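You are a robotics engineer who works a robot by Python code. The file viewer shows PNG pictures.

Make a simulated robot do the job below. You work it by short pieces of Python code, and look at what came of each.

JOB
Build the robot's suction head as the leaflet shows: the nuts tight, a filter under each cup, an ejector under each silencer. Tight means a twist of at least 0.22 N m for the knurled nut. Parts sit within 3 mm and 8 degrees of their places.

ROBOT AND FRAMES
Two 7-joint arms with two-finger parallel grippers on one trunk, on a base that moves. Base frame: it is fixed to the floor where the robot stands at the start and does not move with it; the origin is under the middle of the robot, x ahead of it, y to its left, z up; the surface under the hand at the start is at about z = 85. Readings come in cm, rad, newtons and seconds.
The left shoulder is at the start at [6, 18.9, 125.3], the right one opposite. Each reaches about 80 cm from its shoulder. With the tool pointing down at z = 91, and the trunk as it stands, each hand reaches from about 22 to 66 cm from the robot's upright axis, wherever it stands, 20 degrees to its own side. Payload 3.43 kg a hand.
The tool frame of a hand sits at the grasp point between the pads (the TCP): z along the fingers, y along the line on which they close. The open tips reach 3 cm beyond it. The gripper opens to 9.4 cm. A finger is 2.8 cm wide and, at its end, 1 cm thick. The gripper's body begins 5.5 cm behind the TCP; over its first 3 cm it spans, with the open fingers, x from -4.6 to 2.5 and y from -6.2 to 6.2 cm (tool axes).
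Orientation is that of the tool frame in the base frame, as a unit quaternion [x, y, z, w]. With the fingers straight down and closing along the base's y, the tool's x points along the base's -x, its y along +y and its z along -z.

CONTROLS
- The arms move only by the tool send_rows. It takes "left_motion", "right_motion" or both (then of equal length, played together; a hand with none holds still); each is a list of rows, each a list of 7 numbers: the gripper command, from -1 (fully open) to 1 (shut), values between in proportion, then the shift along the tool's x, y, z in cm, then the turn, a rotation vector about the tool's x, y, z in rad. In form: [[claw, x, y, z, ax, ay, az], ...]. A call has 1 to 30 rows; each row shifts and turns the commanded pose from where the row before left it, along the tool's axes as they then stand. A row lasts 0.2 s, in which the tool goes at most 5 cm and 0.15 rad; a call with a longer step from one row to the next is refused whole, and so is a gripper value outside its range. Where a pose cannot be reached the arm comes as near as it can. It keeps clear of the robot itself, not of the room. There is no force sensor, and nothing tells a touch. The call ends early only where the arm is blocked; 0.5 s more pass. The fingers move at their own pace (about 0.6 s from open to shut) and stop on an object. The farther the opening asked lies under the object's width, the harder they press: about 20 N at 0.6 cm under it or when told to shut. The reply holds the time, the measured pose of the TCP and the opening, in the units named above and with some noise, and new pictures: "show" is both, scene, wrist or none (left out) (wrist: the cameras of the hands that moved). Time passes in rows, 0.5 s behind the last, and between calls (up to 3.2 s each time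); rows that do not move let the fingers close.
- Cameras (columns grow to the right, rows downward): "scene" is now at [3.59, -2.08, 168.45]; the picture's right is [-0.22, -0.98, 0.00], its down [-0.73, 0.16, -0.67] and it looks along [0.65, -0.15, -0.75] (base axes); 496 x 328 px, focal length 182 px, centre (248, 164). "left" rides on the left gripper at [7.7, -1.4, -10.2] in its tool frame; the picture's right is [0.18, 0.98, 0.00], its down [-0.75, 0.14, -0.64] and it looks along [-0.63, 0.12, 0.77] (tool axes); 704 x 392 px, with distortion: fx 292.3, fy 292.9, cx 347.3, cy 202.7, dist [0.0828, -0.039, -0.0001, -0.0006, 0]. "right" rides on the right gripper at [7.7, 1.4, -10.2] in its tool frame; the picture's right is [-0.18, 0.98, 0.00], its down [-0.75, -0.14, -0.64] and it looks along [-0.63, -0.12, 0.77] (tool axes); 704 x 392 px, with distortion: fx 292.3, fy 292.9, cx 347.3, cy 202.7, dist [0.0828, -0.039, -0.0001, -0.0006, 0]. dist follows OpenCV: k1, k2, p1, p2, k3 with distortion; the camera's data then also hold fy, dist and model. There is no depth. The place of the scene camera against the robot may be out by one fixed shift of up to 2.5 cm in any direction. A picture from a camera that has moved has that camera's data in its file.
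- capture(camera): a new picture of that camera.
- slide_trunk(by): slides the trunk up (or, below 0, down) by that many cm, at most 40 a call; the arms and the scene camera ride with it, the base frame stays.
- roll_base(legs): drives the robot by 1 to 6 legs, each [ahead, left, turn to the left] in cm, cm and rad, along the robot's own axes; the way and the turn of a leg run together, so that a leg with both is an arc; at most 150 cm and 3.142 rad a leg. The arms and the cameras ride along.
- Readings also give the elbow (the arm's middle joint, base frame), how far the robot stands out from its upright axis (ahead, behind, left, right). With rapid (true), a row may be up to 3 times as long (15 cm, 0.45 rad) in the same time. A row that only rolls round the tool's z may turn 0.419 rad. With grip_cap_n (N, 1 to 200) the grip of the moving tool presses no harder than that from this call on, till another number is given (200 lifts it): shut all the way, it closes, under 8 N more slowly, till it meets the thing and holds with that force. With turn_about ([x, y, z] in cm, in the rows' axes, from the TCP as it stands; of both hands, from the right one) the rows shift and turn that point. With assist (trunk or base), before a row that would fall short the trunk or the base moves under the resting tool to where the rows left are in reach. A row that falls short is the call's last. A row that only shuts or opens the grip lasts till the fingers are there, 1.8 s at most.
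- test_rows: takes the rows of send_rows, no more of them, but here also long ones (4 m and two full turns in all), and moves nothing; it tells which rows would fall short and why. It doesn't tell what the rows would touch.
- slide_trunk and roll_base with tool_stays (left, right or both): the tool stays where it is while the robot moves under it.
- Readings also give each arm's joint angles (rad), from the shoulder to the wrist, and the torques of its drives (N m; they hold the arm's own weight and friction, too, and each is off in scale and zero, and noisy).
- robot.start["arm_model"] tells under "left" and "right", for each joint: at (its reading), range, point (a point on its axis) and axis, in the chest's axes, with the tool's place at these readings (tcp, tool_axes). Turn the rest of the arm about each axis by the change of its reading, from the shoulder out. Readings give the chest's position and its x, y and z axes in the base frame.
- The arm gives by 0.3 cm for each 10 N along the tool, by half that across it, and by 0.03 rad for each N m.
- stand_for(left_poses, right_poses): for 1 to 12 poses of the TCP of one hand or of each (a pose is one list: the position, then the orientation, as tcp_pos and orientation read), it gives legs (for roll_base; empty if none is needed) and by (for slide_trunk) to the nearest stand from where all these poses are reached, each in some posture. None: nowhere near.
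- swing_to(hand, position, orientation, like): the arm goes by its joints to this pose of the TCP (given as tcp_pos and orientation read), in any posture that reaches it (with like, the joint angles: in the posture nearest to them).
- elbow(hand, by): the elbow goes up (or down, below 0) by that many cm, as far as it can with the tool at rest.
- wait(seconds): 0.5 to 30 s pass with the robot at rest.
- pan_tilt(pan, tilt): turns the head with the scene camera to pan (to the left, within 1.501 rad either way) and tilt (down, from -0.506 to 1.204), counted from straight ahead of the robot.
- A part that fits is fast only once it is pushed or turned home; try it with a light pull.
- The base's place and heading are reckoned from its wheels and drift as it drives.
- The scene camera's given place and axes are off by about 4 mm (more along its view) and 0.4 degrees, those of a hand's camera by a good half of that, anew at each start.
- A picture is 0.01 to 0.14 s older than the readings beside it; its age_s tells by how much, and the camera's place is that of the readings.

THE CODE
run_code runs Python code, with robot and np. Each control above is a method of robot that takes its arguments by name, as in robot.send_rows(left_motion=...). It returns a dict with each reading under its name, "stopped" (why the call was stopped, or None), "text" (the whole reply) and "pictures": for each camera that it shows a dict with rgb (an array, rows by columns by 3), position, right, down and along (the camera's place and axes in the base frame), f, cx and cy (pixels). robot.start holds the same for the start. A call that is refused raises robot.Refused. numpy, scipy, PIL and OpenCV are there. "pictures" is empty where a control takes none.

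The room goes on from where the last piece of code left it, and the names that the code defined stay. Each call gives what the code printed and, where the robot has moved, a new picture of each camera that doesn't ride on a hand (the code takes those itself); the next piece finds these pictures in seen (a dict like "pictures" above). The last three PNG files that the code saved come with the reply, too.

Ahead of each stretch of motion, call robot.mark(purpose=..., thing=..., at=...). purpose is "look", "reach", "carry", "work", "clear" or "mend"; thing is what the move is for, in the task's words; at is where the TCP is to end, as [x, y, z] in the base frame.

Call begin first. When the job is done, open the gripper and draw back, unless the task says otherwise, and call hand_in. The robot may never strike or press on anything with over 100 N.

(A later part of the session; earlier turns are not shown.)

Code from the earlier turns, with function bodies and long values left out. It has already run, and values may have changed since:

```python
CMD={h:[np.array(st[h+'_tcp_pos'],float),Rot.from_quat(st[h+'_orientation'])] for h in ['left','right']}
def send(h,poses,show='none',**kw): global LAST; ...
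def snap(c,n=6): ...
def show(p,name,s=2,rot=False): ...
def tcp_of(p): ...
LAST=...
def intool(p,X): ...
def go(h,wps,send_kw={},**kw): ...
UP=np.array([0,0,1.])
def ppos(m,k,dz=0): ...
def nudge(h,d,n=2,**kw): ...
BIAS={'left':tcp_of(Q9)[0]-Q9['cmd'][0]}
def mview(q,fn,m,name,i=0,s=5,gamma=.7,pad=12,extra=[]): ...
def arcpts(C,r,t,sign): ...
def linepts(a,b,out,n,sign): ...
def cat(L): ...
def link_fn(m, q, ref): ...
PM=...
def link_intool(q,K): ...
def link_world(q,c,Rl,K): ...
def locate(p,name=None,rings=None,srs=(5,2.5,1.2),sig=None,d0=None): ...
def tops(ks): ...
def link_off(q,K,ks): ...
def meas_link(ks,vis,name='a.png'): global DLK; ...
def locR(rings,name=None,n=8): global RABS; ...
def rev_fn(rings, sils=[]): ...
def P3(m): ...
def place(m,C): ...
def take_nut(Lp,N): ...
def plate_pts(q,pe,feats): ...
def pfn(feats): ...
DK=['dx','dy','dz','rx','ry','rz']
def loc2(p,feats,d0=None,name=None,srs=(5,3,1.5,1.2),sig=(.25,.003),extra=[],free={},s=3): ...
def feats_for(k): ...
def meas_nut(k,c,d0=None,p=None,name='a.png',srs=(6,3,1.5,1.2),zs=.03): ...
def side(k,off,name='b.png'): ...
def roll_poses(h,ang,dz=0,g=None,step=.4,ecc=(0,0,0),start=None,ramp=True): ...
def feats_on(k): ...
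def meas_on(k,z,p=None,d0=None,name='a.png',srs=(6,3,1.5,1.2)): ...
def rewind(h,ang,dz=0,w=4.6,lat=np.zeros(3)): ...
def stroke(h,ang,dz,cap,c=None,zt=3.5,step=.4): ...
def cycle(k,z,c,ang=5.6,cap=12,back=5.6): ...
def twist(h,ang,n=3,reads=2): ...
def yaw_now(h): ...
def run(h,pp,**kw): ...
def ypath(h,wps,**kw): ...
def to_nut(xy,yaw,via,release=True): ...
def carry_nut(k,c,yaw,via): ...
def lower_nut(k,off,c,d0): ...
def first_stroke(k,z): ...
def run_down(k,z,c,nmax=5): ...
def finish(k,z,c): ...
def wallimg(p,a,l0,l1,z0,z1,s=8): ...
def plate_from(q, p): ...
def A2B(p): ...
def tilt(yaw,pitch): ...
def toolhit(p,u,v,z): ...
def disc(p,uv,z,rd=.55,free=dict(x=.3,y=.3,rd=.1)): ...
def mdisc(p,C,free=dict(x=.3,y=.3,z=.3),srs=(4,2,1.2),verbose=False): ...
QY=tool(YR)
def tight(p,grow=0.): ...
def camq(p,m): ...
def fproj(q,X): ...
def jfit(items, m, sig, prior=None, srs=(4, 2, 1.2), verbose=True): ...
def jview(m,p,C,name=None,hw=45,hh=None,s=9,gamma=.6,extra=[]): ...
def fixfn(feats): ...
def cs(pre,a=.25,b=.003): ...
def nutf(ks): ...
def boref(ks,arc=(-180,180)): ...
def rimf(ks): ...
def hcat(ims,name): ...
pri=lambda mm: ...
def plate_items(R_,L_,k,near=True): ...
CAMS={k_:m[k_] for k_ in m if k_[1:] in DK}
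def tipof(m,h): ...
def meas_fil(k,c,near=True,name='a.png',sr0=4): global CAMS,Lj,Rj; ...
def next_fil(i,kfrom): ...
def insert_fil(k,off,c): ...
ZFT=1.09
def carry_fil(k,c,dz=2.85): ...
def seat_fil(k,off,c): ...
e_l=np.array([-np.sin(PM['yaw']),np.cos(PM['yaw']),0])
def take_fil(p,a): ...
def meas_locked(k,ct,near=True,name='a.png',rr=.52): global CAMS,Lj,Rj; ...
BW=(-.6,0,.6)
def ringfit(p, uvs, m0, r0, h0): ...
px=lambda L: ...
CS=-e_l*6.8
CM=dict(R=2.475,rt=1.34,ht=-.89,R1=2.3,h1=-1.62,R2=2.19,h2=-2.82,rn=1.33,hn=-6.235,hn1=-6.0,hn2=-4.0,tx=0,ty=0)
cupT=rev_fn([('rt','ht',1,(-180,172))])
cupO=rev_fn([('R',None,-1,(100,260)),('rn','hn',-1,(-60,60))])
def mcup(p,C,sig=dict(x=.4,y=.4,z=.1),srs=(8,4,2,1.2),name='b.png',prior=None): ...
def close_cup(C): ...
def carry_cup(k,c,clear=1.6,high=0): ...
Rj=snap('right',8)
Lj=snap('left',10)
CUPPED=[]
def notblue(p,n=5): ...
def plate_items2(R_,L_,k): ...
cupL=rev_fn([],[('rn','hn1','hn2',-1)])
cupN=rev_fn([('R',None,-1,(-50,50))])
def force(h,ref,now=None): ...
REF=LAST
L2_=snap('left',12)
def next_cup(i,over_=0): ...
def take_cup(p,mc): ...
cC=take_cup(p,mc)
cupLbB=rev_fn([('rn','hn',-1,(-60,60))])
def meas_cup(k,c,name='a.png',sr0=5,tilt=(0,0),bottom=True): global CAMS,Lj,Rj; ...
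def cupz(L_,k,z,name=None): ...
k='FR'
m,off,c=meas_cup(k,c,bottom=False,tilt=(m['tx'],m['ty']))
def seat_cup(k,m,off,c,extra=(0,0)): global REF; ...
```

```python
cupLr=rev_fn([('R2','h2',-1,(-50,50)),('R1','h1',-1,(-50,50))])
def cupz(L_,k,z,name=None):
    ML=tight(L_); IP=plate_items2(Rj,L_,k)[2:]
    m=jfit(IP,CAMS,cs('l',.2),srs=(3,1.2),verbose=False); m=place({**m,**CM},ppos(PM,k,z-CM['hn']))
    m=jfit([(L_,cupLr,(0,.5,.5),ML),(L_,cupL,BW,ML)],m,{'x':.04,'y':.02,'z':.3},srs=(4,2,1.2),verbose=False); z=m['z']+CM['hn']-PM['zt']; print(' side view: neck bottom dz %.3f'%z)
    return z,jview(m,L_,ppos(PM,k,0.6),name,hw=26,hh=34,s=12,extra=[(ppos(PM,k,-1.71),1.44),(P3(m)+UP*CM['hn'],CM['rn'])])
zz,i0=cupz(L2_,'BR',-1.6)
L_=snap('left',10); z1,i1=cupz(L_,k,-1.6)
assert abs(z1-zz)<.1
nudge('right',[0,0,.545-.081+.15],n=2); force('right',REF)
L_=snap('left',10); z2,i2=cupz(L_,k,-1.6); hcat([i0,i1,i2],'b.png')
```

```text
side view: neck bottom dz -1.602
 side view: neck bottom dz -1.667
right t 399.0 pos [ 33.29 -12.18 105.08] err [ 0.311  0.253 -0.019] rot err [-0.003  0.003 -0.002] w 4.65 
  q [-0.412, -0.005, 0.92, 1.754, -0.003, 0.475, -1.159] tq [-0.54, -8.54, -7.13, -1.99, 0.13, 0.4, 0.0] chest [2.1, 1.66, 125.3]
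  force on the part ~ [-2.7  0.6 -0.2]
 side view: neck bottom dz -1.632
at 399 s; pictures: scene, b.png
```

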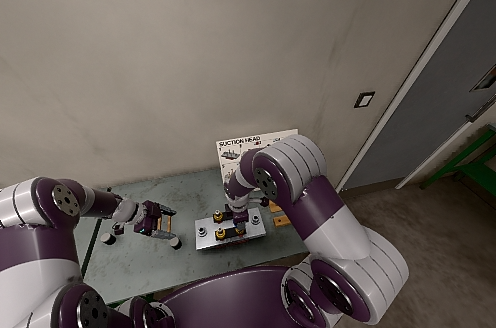

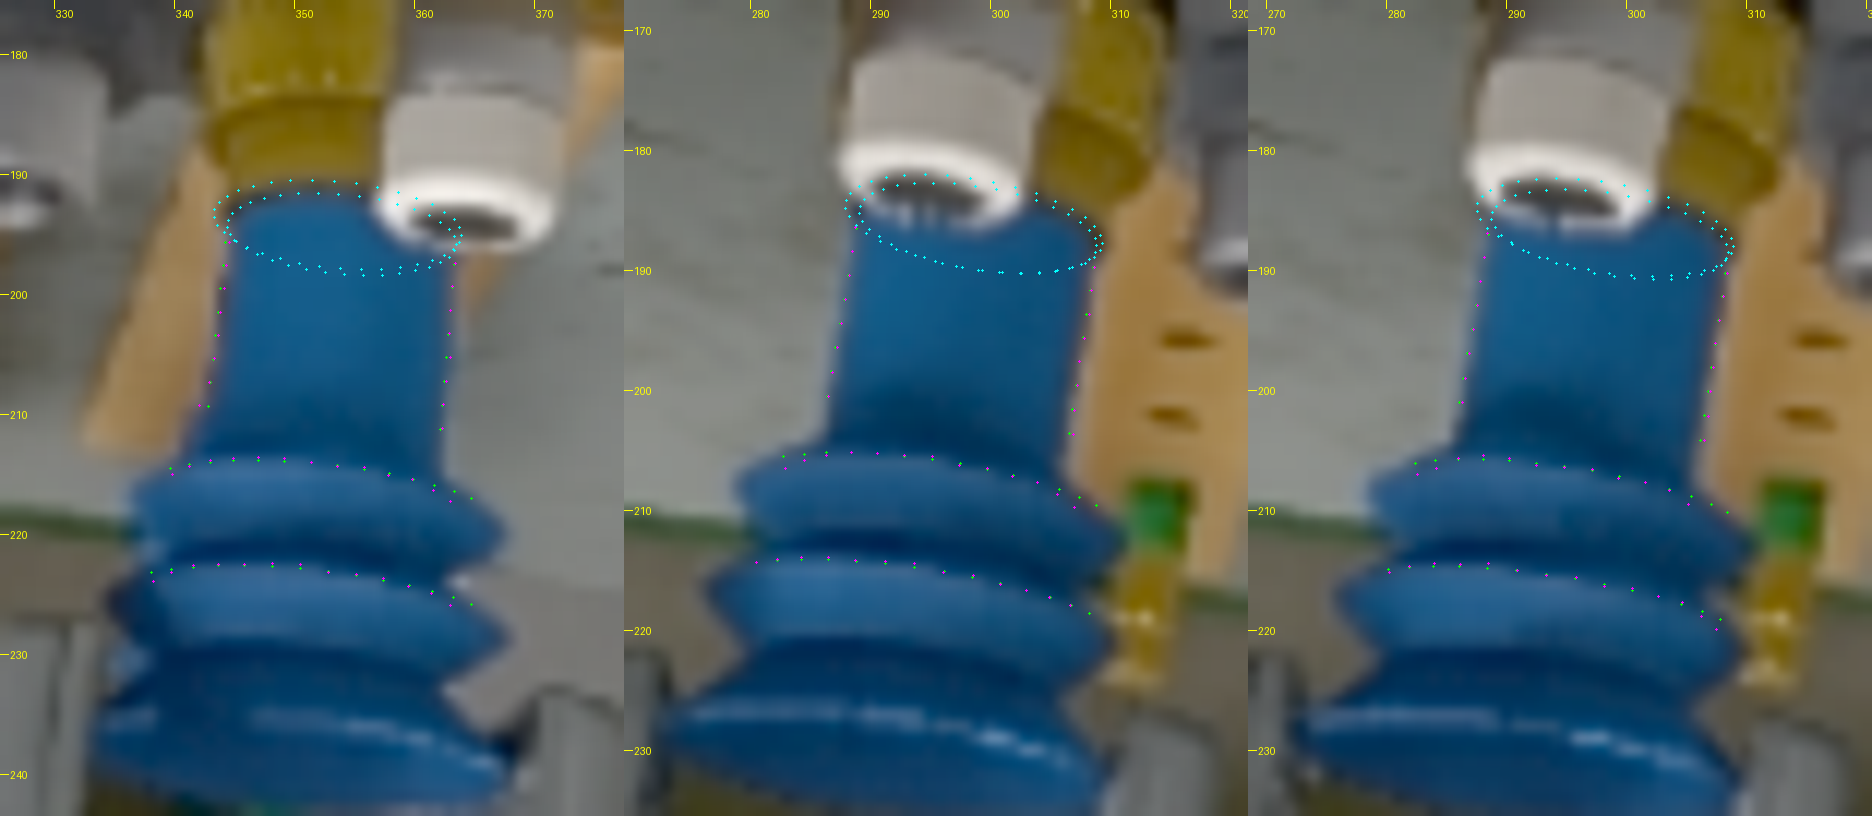

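```python
nudge('right',[0,0,.16],n=1); force('right',REF)
L_=snap('left',10); z2,i2=cupz(L_,k,-1.6)
```

```text
right t 399.3 pos [ 33.28 -12.19 105.08] err [ 0.301  0.243 -0.179] rot err [ 0.     0.003 -0.002] w 4.65 
  q [-0.412, -0.007, 0.922, 1.756, -0.002, 0.473, -1.159] tq [0.99, -9.24, -7.71, -1.82, -0.17, 0.99, -0.02] chest [2.12, 1.71, 125.29]
  force on the part ~ [-3.7 -3.8  5.1]
 side view: neck bottom dz -1.634
at 399 s; pictures: scene
```

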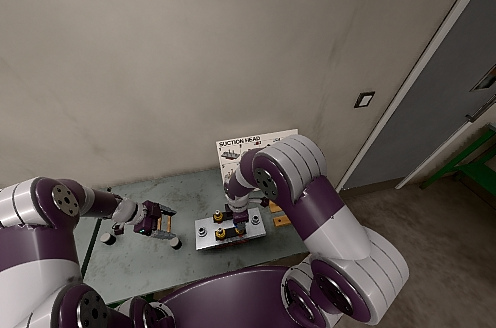

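```python
CUPPED.append(k); C0=np.array([40.82,-35.85,92.08])
p,mc=next_cup(2); RC3=p
assert np.linalg.norm(P3(mc)-(C0+2*CS))<.6
cC=take_cup(p,mc)
k='BL'; carry_cup(k,cC,clear=.75,high=4.2)
m,off,c=meas_cup(k,cC)
```

```text
right t 400.2 pos [ 33.05 -12.22 105.14] err [ 0.071  0.213 -0.119] rot err [-0.003  0.003 -0.002] w 5.58 
  q [-0.41, -0.01, 0.92, 1.758, -0.003, 0.476, -1.161] tq [-0.09, -8.46, -7.96, -3.14, -0.01, -0.04, -0.01] chest [2.12, 1.71, 125.26]
12 [(34.9, -4.9, 107.0), (35.6, -6.9, 108.6), (37.1, -10.8, 108.2), (38.5, -14.7, 107.2), (39.9, -18.5, 105.9), (41.3, -22.4, 104.7), (42.7, -26.2, 103.4), (44.1, -30.0, 102.1), (45.5, -33.8, 100.9), (46.8, -37.4, 99.7), (47.5, -39.5, 98.1), (47.6, -39.6, 96.6)]
right t 403.9 pos [ 37.53 -48.98  96.7 ] err [-0.151  0.17   0.05 ] rot err [ 0.     0.003 -0.002] w 6.27 
  q [0.522, 0.712, 0.681, 1.103, -0.003, 0.646, -2.093] tq [-0.19, -14.81, -9.19, -4.06, 0.0, -0.1, 0.05] chest [2.09, 1.51, 125.42]
 jfit [(47, 0.11), (35, 0.1)] {'x': '37.994±0.008', 'y': '-49.495±0.012', 'z': '91.991±0.028'}
 in tool [ 0.184 -0.31   4.488]
right t 404.9 pos [ 37.77 -49.35  94.26] err [0.022 0.138 0.047] rot err [ 0.     0.003 -0.002] w 6.27 
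  q [0.527, 0.789, 0.674, 1.054, -0.003, 0.625, -2.098] tq [0.36, -15.54, -9.07, -3.91, -0.01, -0.16, -0.05] chest [2.11, 1.5, 125.42]
 jfit [(47, 0.1), (39, 0.19)] {'x': '37.823±0.007', 'y': '-49.457±0.012', 'z': '92.049±0.021'}
 in tool [-0.215 -0.084  2.113]
right t 405.8 pos [ 37.79 -49.36  94.23] err [0.042 0.128 0.017] rot err [ 0.     0.    -0.002] w 4.72 
  q [0.527, 0.789, 0.674, 1.054, -0.002, 0.621, -2.1] tq [-0.23, -15.27, -9.25, -3.95, -0.07, -0.03, 0.05] chest [2.09, 1.51, 125.42]
 jfit [(47, 0.1), (33, 0.1)] {'x': '37.989±0.009', 'y': '-49.518±0.016', 'z': '92.097±0.024', 'tx': '0.005±0.003', 'ty': '0.014±0.003'}
 in tool [-0.185 -0.171  2.053]
15 [(47.7, -40.0, 95.9), (47.7, -39.9, 99.0), (47.4, -37.1, 101.9), (46.9, -33.2, 103.4), (46.4, -29.4, 105.0), (46.0, -25.5, 106.6), (45.5, -21.6, 108.2), (45.0, -17.8, 109.7), (44.6, -13.9, 111.3), (44.1, -9.9, 112.5), (43.6, -5.7, 112.7), (43.1, -1.6, 112.7), (42.6, 2.3, 112.3), (42.5, 3.4, 109.9), (42.5, 3.4, 108.5)]
right t 409.9 pos [ 42.21  -5.96 108.58] err [0.007 0.113 0.101] rot err [-0.001  0.002 -0.002] w 4.68 
  q [-0.52, 0.286, 0.679, 1.44, 0.0, 0.738, -1.052] tq [0.14, -12.39, -8.95, -3.97, 0.01, -0.05, -0.03] chest [2.04, 1.62, 125.34]
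 jfit [(47, 0.43), (50, 0.16), (162, 0.26), (34, 0.15), (47, 0.18), (33, 0.12), (12, 0.09), (15, 0.1), (14, 0.12)] {'x': '42.482±0.024', 'y': '-6.060±0.026', 'z': '106.233±0.021', 'tx': '0.002±0.003', 'ty': '0.013±0.004'}
  cam r [-0.11   0.178 -0.109 -1.385  2.125 -2.757]
  cam l [-0.018  0.005 -0.083 -3.601 -1.424  3.631]
 neck off [-0.229 -0.087  1.897] lip [-0.146 -0.102  8.131] in tool [-0.171 -0.163  2.025]
at 410 s; pictures: scene, b.png, c.png, a.png
```

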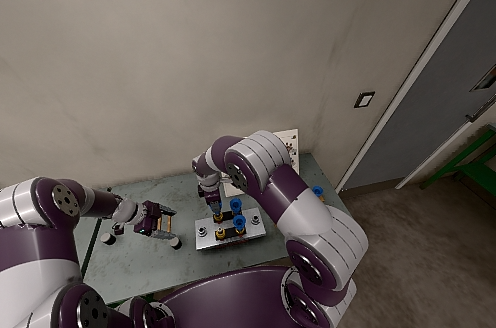

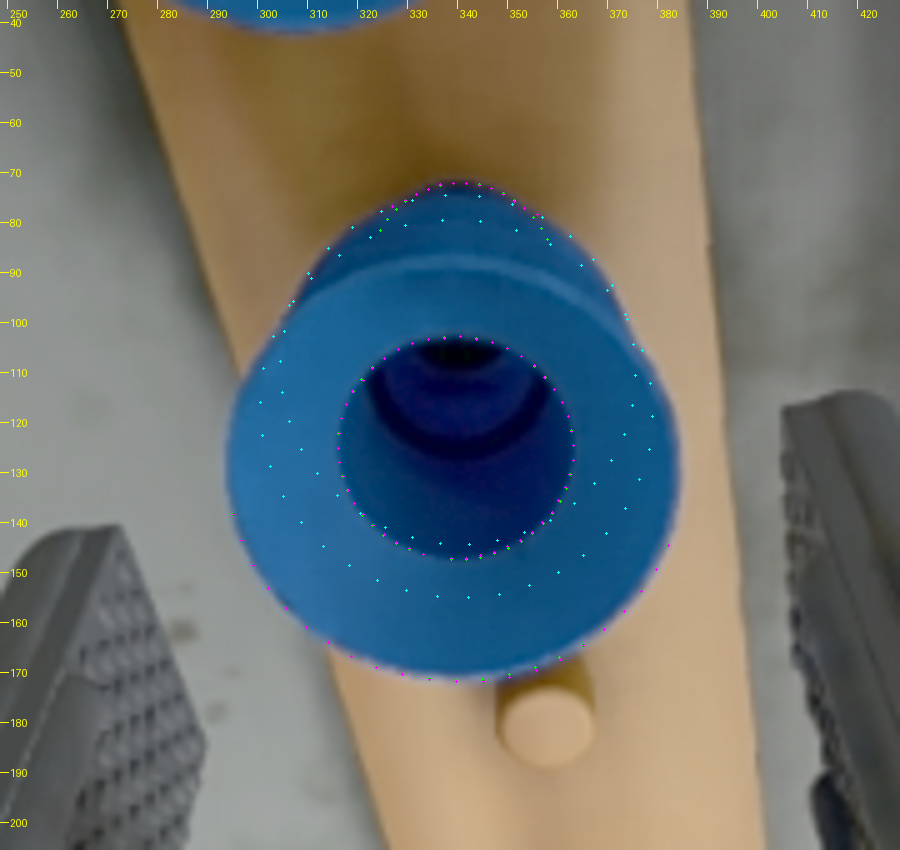

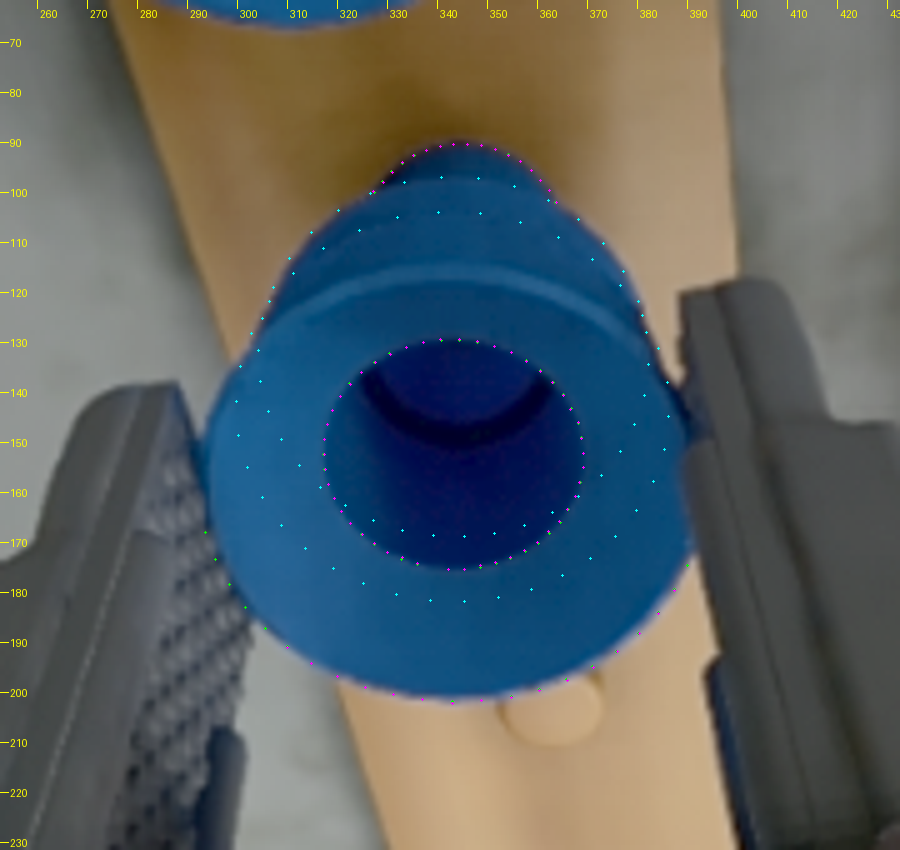

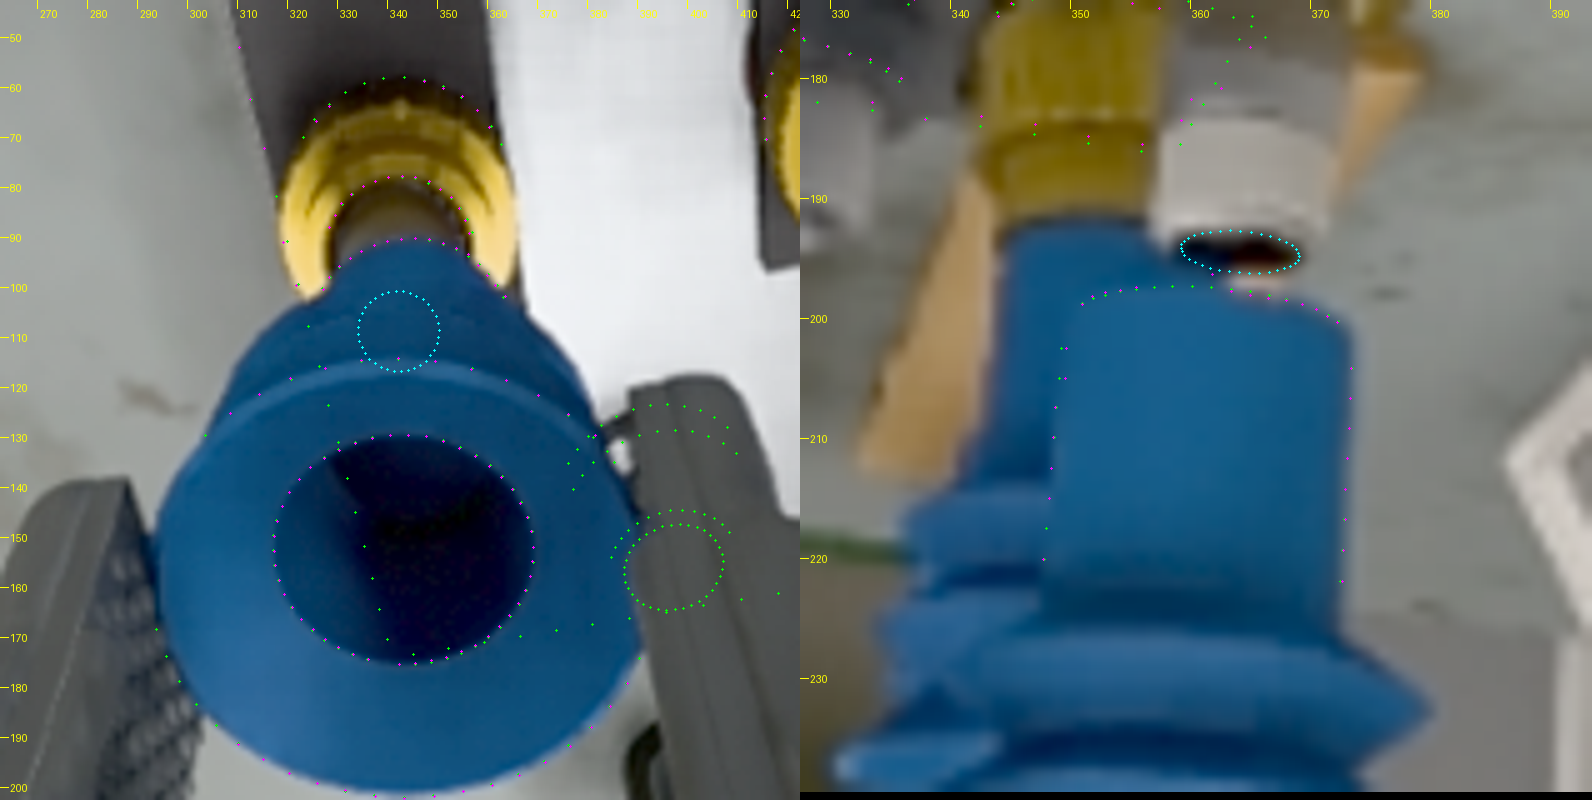

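```python
def seat_cup(k,m,off,c,extra=(0,0)):
    global REF
    REF=LAST; p0=CMD['right'][0]; lat=np.array([-off[0]+extra[0],-off[1]+extra[1],0])
    go('right',[(p0+lat-UP*.25,None,None),(p0+lat+UP*(-.6-off[2]),None,None)],v=.7,blend=.1); F=force('right',REF)
    m,off,c2=meas_cup(k,c,bottom=True,tilt=(m['tx'],m['ty']))
    assert off[2]<-.2 and abs(c2[2]-c[2])<.15 and np.linalg.norm(off[:2])<.2
    robot.mark(purpose='work',thing='cup',at=(CMD['right'][0]+UP*(-1.64-off[2])).tolist())
    REF=LAST; e0=LAST['right_tcp_pos'][2]-CMD['right'][0][2]; p0=CMD['right'][0]; lip=P3(m)-ppos(PM,k); lat=-np.r_[(lip+off)[:2]/2,0]*.8; d=1.6+off[2]+.5
    send('right',[(p0,QY,1.0)]+[(p0+lat*s-UP*d*s,QY,1.0) for s in (.2,.45,.7,.9,1)],grip_cap_n=200); F=force('right',REF)
    L_=snap('left',10); z1,i1=cupz(L_,k,-1.6); e1=LAST['right_tcp_pos'][2]-CMD['right'][0][2]
    if z1>-1.52: i1.save('b.png'); raise RuntimeError('not home')
    nudge('right',[0,0,max(e1-e0,-F[2]/30)+.22],n=2); force('right',REF)
    L_=snap('left',10); z2,i2=cupz(L_,k,-1.6); hcat([i1,i2],'b.png')
nudge('right',[-off[0]*.85,-off[1]*.85,ZFT+.4-off[2]])
m,off,c=meas_cup(k,c,bottom=False,tilt=(m['tx'],m['ty']),name='c.png')
assert np.linalg.norm(off[:2])<.16
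seat_cup(k,m,off,c)
```

```text
right t 410.6 pos [ 42.66  -5.86 108.28] err [0.263 0.139 0.208] rot err [-0.001  0.002 -0.002] w 4.68 
  q [-0.52, 0.307, 0.675, 1.422, 0.0, 0.738, -1.054] tq [0.08, -12.9, -8.84, -3.87, 0.0, -0.1, -0.02] chest [2.05, 1.62, 125.34]
 jfit [(46, 0.55), (44, 0.2), (157, 0.27), (34, 0.15), (47, 0.1), (33, 0.2), (12, 0.09), (15, 0.1)] {'x': '42.879±0.024', 'y': '-5.986±0.033', 'z': '105.882±0.056', 'tx': '0.003±0.003', 'ty': '0.012±0.004'}
  cam r [-0.099  0.135 -0.103 -0.615  2.032 -2.925]
  cam l [-0.009  0.014 -0.062 -3.561 -1.61   3.104]
 neck off [ 0.176 -0.007  1.546] lip [ 0.25  -0.028  7.781] in tool [-0.178 -0.166  2.039]
Traceback (most recent call last):
  File "code152", line 17, in <module>
    assert np.linalg.norm(off[:2])<.16
           ^^^^^^^^^^^^^^^^^^^^^^^^^^^
AssertionError
at 411 s; pictures: scene, c.png
```

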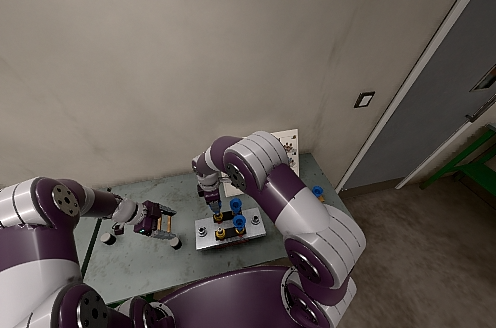

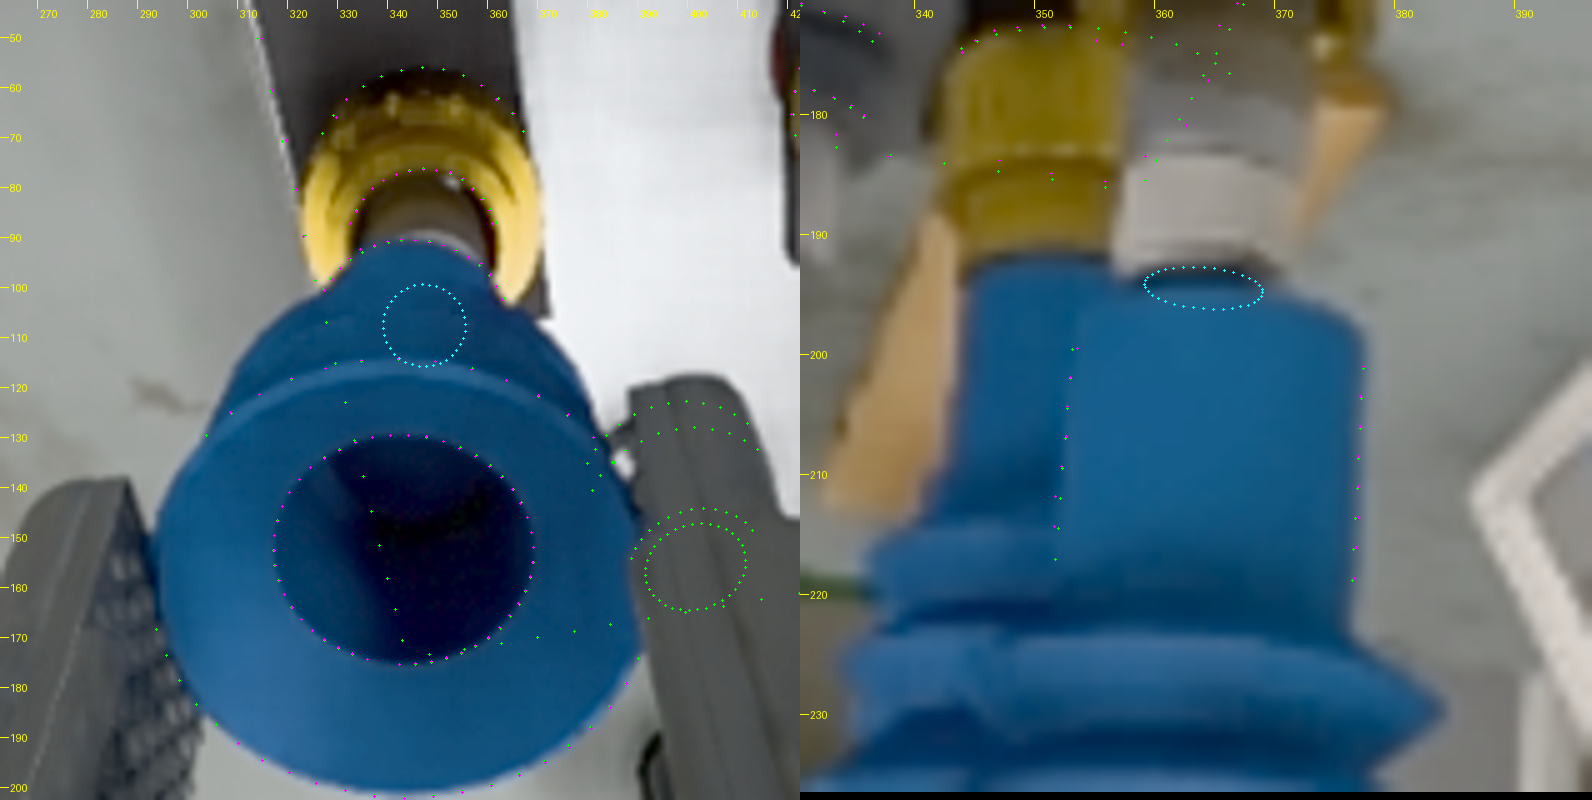

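```python
seat_cup(k,m,off,c,extra=(.08,0))
```

```text
right t 412.0 pos [ 42.48  -5.99 105.95] err [0.179 0.002 0.024] rot err [-0.001  0.002 -0.002] w 4.68 
  q [-0.52, 0.34, 0.702, 1.417, -0.002, 0.682, -1.054] tq [-0.19, -12.35, -8.84, -3.98, 0.0, -0.11, 0.04] chest [2.04, 1.62, 125.34]
  force on the part ~ [ 0.1  0.2 -0.4]
 jfit [(49, 0.5), (33, 0.19), (158, 0.27), (33, 0.12), (47, 0.2), (33, 0.11), (12, 0.13), (14, 0.06), (17, 0.01)] {'x': '42.739±0.023', 'y': '-6.045±0.025', 'z': '103.664±0.018', 'tx': '0.000±0.003', 'ty': '0.015±0.004'}
  cam r [-0.026  0.105 -0.106 -0.808  3.401 -3.302]
  cam l [-0.017 -0.002 -0.065 -3.242 -1.932  3.149]
 neck off [ 0.016 -0.087 -0.671] lip [ 0.111 -0.087  5.563] in tool [-0.163 -0.161  2.009]
right t 413.3 pos [ 42.26  -5.87 104.92] err [0.01  0.053 0.423] rot err [-0.002 -0.004 -0.005] w 4.65 
  q [-0.522, 0.361, 0.71, 1.41, -0.005, 0.658, -1.047] tq [0.97, -7.85, -5.59, -2.38, -0.14, -0.73, -0.02] chest [1.73, 1.62, 125.29]
  force on the part ~ [  3.3   0.1 -12.8]
 side view: neck bottom dz -1.599
right t 414.0 pos [ 42.26  -5.87 104.92] err [ 0.01   0.053 -0.225] rot err [-0.002 -0.004 -0.005] w 4.65 
  q [-0.524, 0.353, 0.714, 1.417, -0.007, 0.654, -1.045] tq [0.16, -13.29, -10.06, -4.93, 0.01, -0.1, -0.01] chest [2.12, 1.73, 125.38]
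  force on the part ~ [ 0.2 -0.   3.4]
 side view: neck bottom dz -1.608
at 414 s; pictures: scene, a.png, b.png
```

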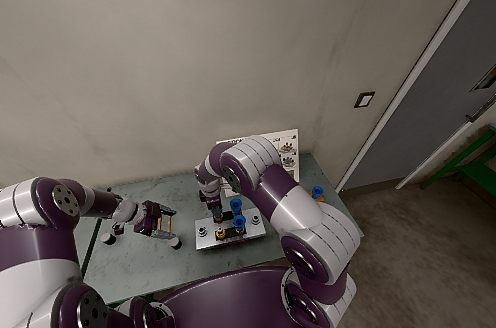

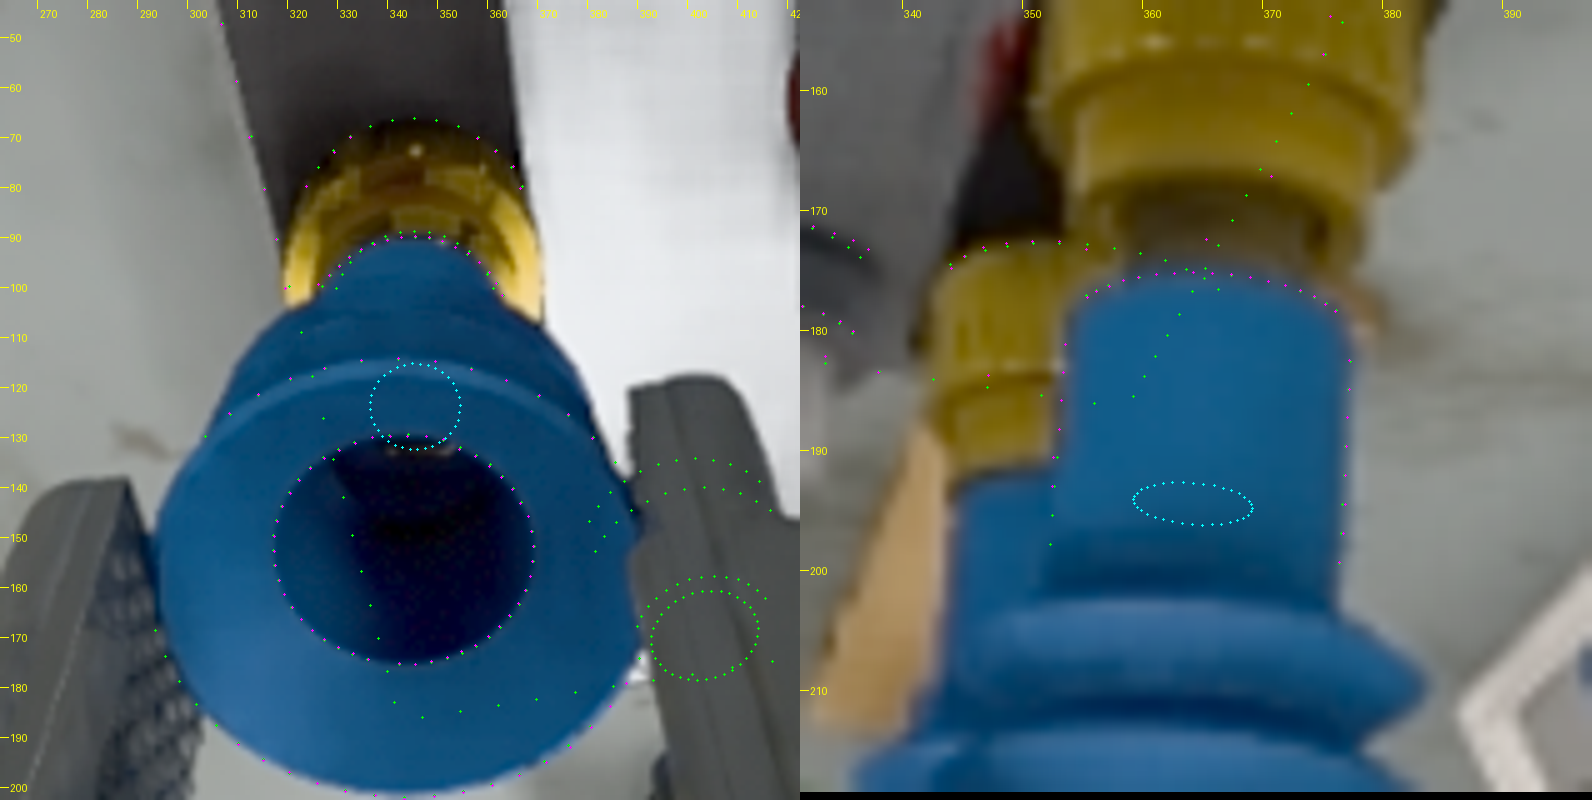

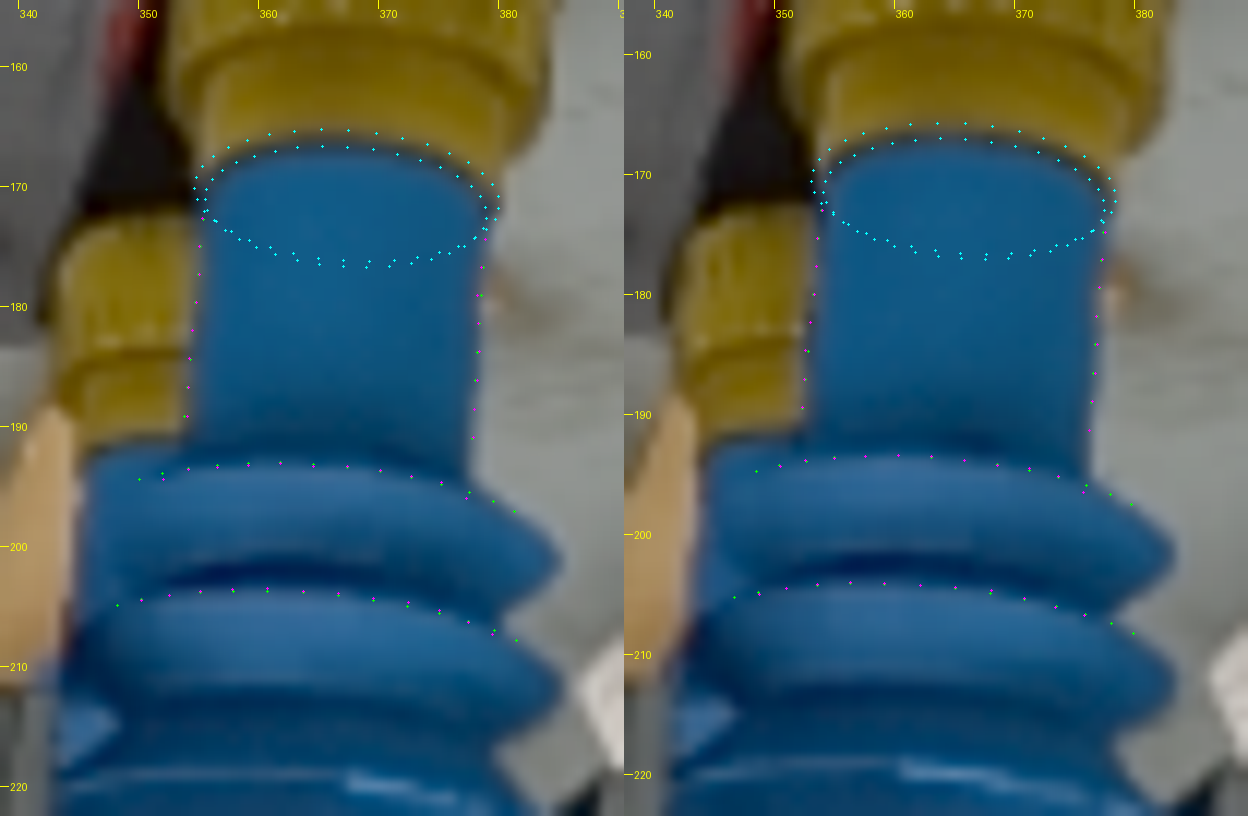

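```python
CUPPED.append(k); CS=-e_l*6.88; C0=np.array([40.82,-35.85,92.06])
p,mc=next_cup(3,over_=7); RC4=p; show(p,'d.png')
assert np.linalg.norm(P3(mc)-(C0+3*CS))<.6
cC=take_cup(p,mc)
k='FL'; carry_cup(k,cC,clear=.6,high=4.3)
m,off,c=meas_cup(k,cC)
```

```text
right t 414.6 pos [ 42.36  -5.8  105.13] err [ 0.11   0.123 -0.015] rot err [-0.002 -0.004 -0.005] w 5.55 
  q [-0.525, 0.353, 0.712, 1.419, -0.007, 0.658, -1.044] tq [0.36, -12.05, -9.2, -4.05, 0.09, 0.04, -0.08] chest [2.11, 1.71, 125.4]
15 [(42.5, 3.5, 106.9), (42.7, 1.4, 108.4), (43.2, -2.9, 108.4), (43.6, -7.2, 108.4), (44.0, -11.4, 107.9), (44.5, -15.5, 106.9), (44.9, -19.7, 105.8), (45.3, -23.8, 104.8), (45.7, -27.9, 103.7), (46.2, -32.1, 102.7), (46.6, -36.2, 101.6), (47.0, -40.3, 100.6), (47.4, -44.3, 99.5), (47.6, -46.5, 98.1), (47.7, -46.7, 96.6)]
right t 418.8 pos [ 36.53 -55.77  96.66] err [0.313 0.266 0.03 ] rot err [-0.001  0.002 -0.   ] w 6.27 
  q [0.639, 0.881, 0.522, 0.967, -0.002, 0.773, -2.213] tq [-0.06, -16.49, -9.41, -4.26, 0.0, -0.03, 0.02] chest [1.96, 1.53, 124.84]
 jfit [(47, 0.1), (33, 0.1)] {'x': '36.481±0.007', 'y': '-56.319±0.013', 'z': '91.980±0.028'}
 in tool [0.251 0.096 4.497]
right t 420.2 pos [ 36.08 -56.07  94.17] err [ 0.205  0.283 -0.015] rot err [-0.001  0.002 -0.   ] w 6.27 
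  q [0.649, 0.942, 0.524, 0.934, -0.002, 0.742, -2.224] tq [-0.03, -17.18, -9.2, -3.85, -0.02, -0.14, 0.02] chest [1.97, 1.52, 124.84]
 jfit [(47, 0.1), (39, 0.19)] {'x': '36.555±0.007', 'y': '-56.398±0.012', 'z': '92.006±0.021'}
 in tool [-0.128 -0.241  1.988]
right t 422.2 pos [ 36.05 -56.2   94.22] err [0.175 0.153 0.035] rot err [ 0.001 -0.002 -0.   ] w 4.68 
  q [0.653, 0.941, 0.524, 0.937, 0.005, 0.74, -2.232] tq [-0.01, -17.09, -9.06, -3.89, -0.1, -0.22, 0.04] chest [1.96, 1.54, 124.84]
 jfit [(47, 0.11), (34, 0.1)] {'x': '36.388±0.010', 'y': '-56.375±0.016', 'z': '92.135±0.024', 'tx': '-0.004±0.003', 'ty': '-0.017±0.003'}
 in tool [-0.183 -0.168  2.006]
17 [(47.4, -47.1, 95.8), (47.4, -47.0, 99.0), (46.7, -44.2, 101.6), (45.7, -40.4, 102.9), (44.8, -36.5, 104.1), (43.8, -32.7, 105.3), (42.9, -28.8, 106.6), (41.9, -25.0, 107.8), (41.0, -21.1, 109.1), (40.0, -17.2, 110.3), (39.0, -13.4, 111.6), (38.1, -9.5, 112.5), (37.1, -5.4, 112.6), (36.1, -1.4, 112.6), (35.1, 2.4, 112.2), (34.9, 3.3, 109.7), (34.9, 3.3, 108.3)]
right t 426.7 pos [ 34.92  -4.31 108.3 ] err [0.147 0.181 0.018] rot err [-0.003  0.003 -0.005] w 4.68 
  q [-0.634, 0.099, 0.724, 1.705, 0.0, 0.616, -0.941] tq [0.13, -9.94, -8.15, -3.63, -0.05, -0.03, 0.04] chest [2.03, 1.67, 124.86]
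 jfit [(8, 0.67), (34, 0.18), (142, 0.28), (31, 0.1), (47, 0.11), (33, 0.2), (12, 0.1), (9, 0.03), (12, 0.27)] {'x': '35.131±0.027', 'y': '-4.307±0.028', 'z': '105.964±0.027', 'tx': '-0.005±0.003', 'ty': '-0.015±0.004'}
  cam r [ 0.039  0.137 -0.157 -0.446  0.044 -0.3  ]
  cam l [ 0.037 -0.072  0.024 -2.559 -1.393  3.047]
 neck off [0.029 0.039 1.629] lip [-0.064  0.071  7.863] in tool [-0.183 -0.167  2.011]
at 427 s; pictures: scene, d.png, c.png, a.png
```

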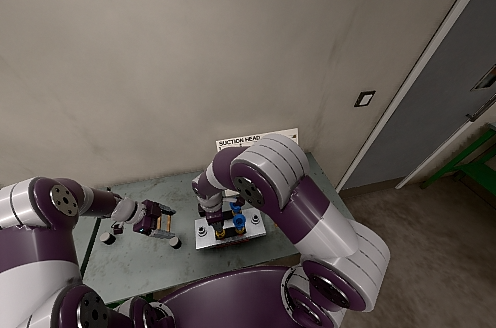

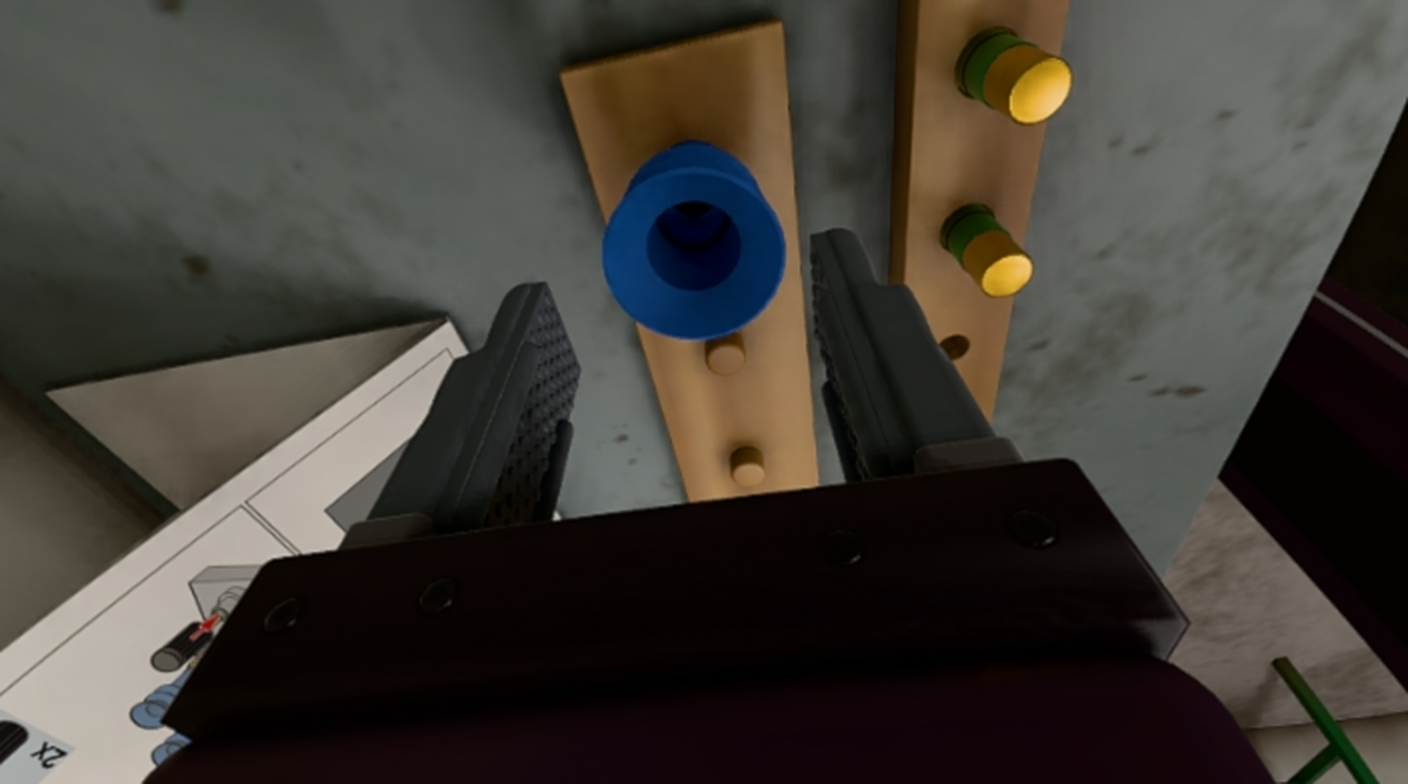

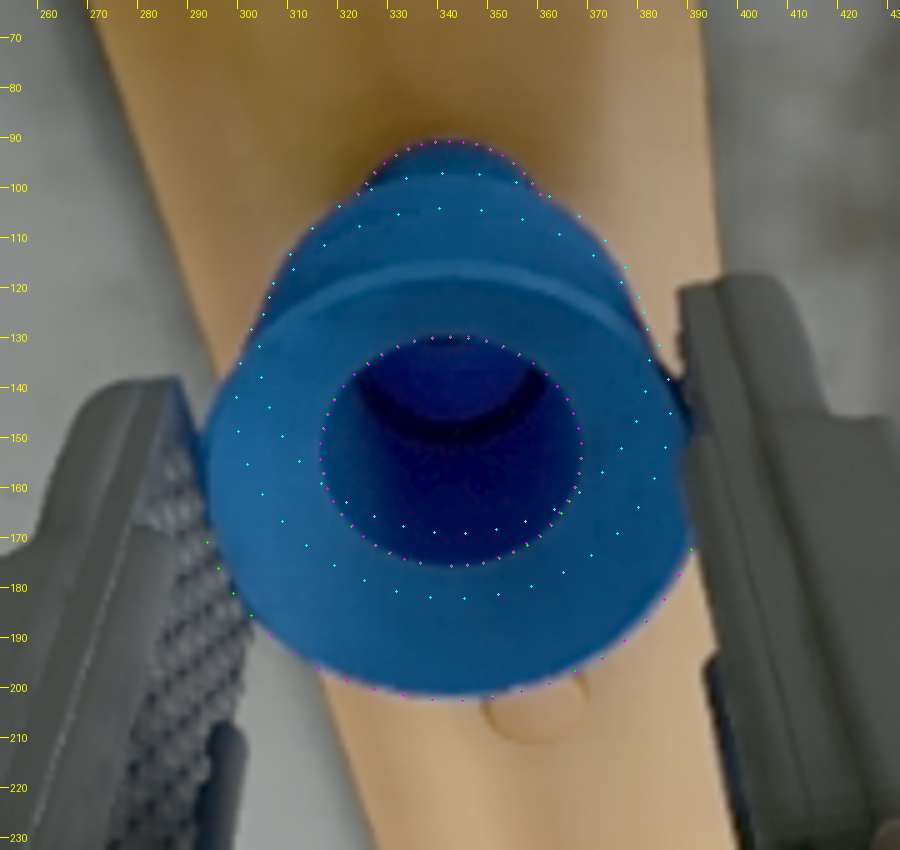

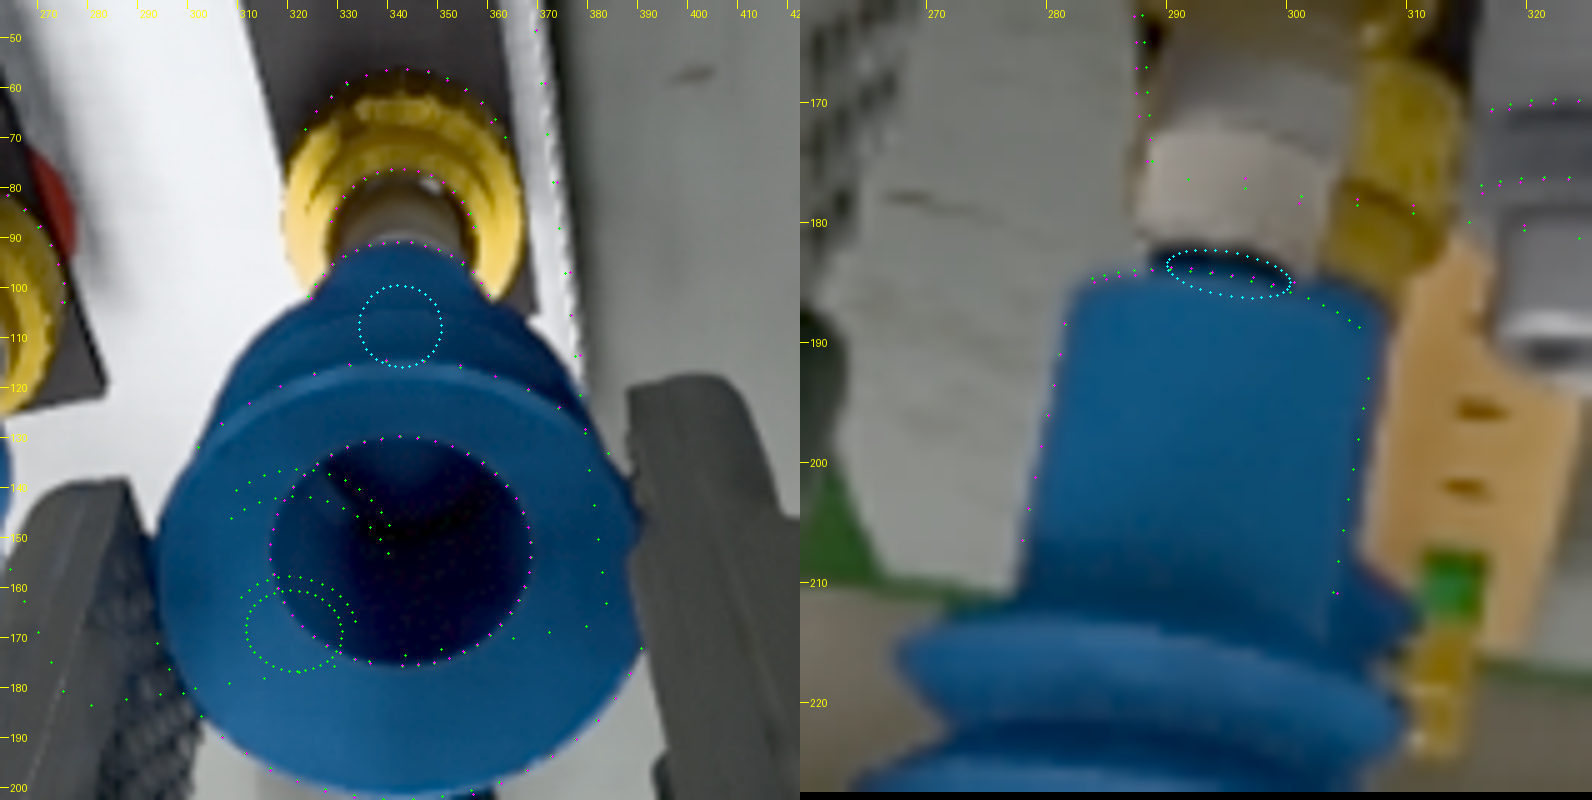

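```python
seat_cup(k,m,off,c,extra=(.03,.04))
```

```text
right t 428.2 pos [ 34.91  -4.32 106.08] err [0.136 0.17  0.026] rot err [ 0.004  0.008 -0.002] w 4.68 
  q [-0.625, 0.143, 0.752, 1.689, 0.009, 0.56, -0.956] tq [0.7, -9.76, -8.53, -3.93, -0.16, -0.25, -0.05] chest [2.0, 1.7, 124.86]
  force on the part ~ [ 1.5 -0.3 -0.5]
 jfit [(10, 0.44), (12, 0.6), (131, 0.22), (31, 0.1), (47, 0.11), (34, 0.19), (12, 0.15), (16, 0.26), (17, 0.08)] {'x': '35.113±0.029', 'y': '-4.762±0.032', 'z': '103.689±0.024', 'tx': '-0.008±0.003', 'ty': '-0.007±0.004'}
  cam r [-0.065 -0.214 -0.315 -2.16  -0.458 -1.234]
  cam l [ 0.108 -0.103 -0.079 -2.595 -0.064  1.89 ]
 neck off [-0.038 -0.432 -0.647] lip [-0.083 -0.385  5.588] in tool [-0.162 -0.161  1.97 ]
Traceback (most recent call last):
  File "code155", line 2, in <module>
    seat_cup(k,m,off,c,extra=(.03,.04))
    ~~~~~~~~^^^^^^^^^^^^^^^^^^^^^^^^^^^
  File "code152", line 7, in seat_cup
    assert off[2]<-.2 and abs(c2[2]-c[2])<.15 and np.linalg.norm(off[:2])<.2
           ^^^^^^^^^^^^^^^^^^^^^^^^^^^^^^^^^^^^^^^^^^^^^^^^^^^^^^^^^^^^^^^^^
AssertionError
at 428 s; pictures: scene, a.png
```

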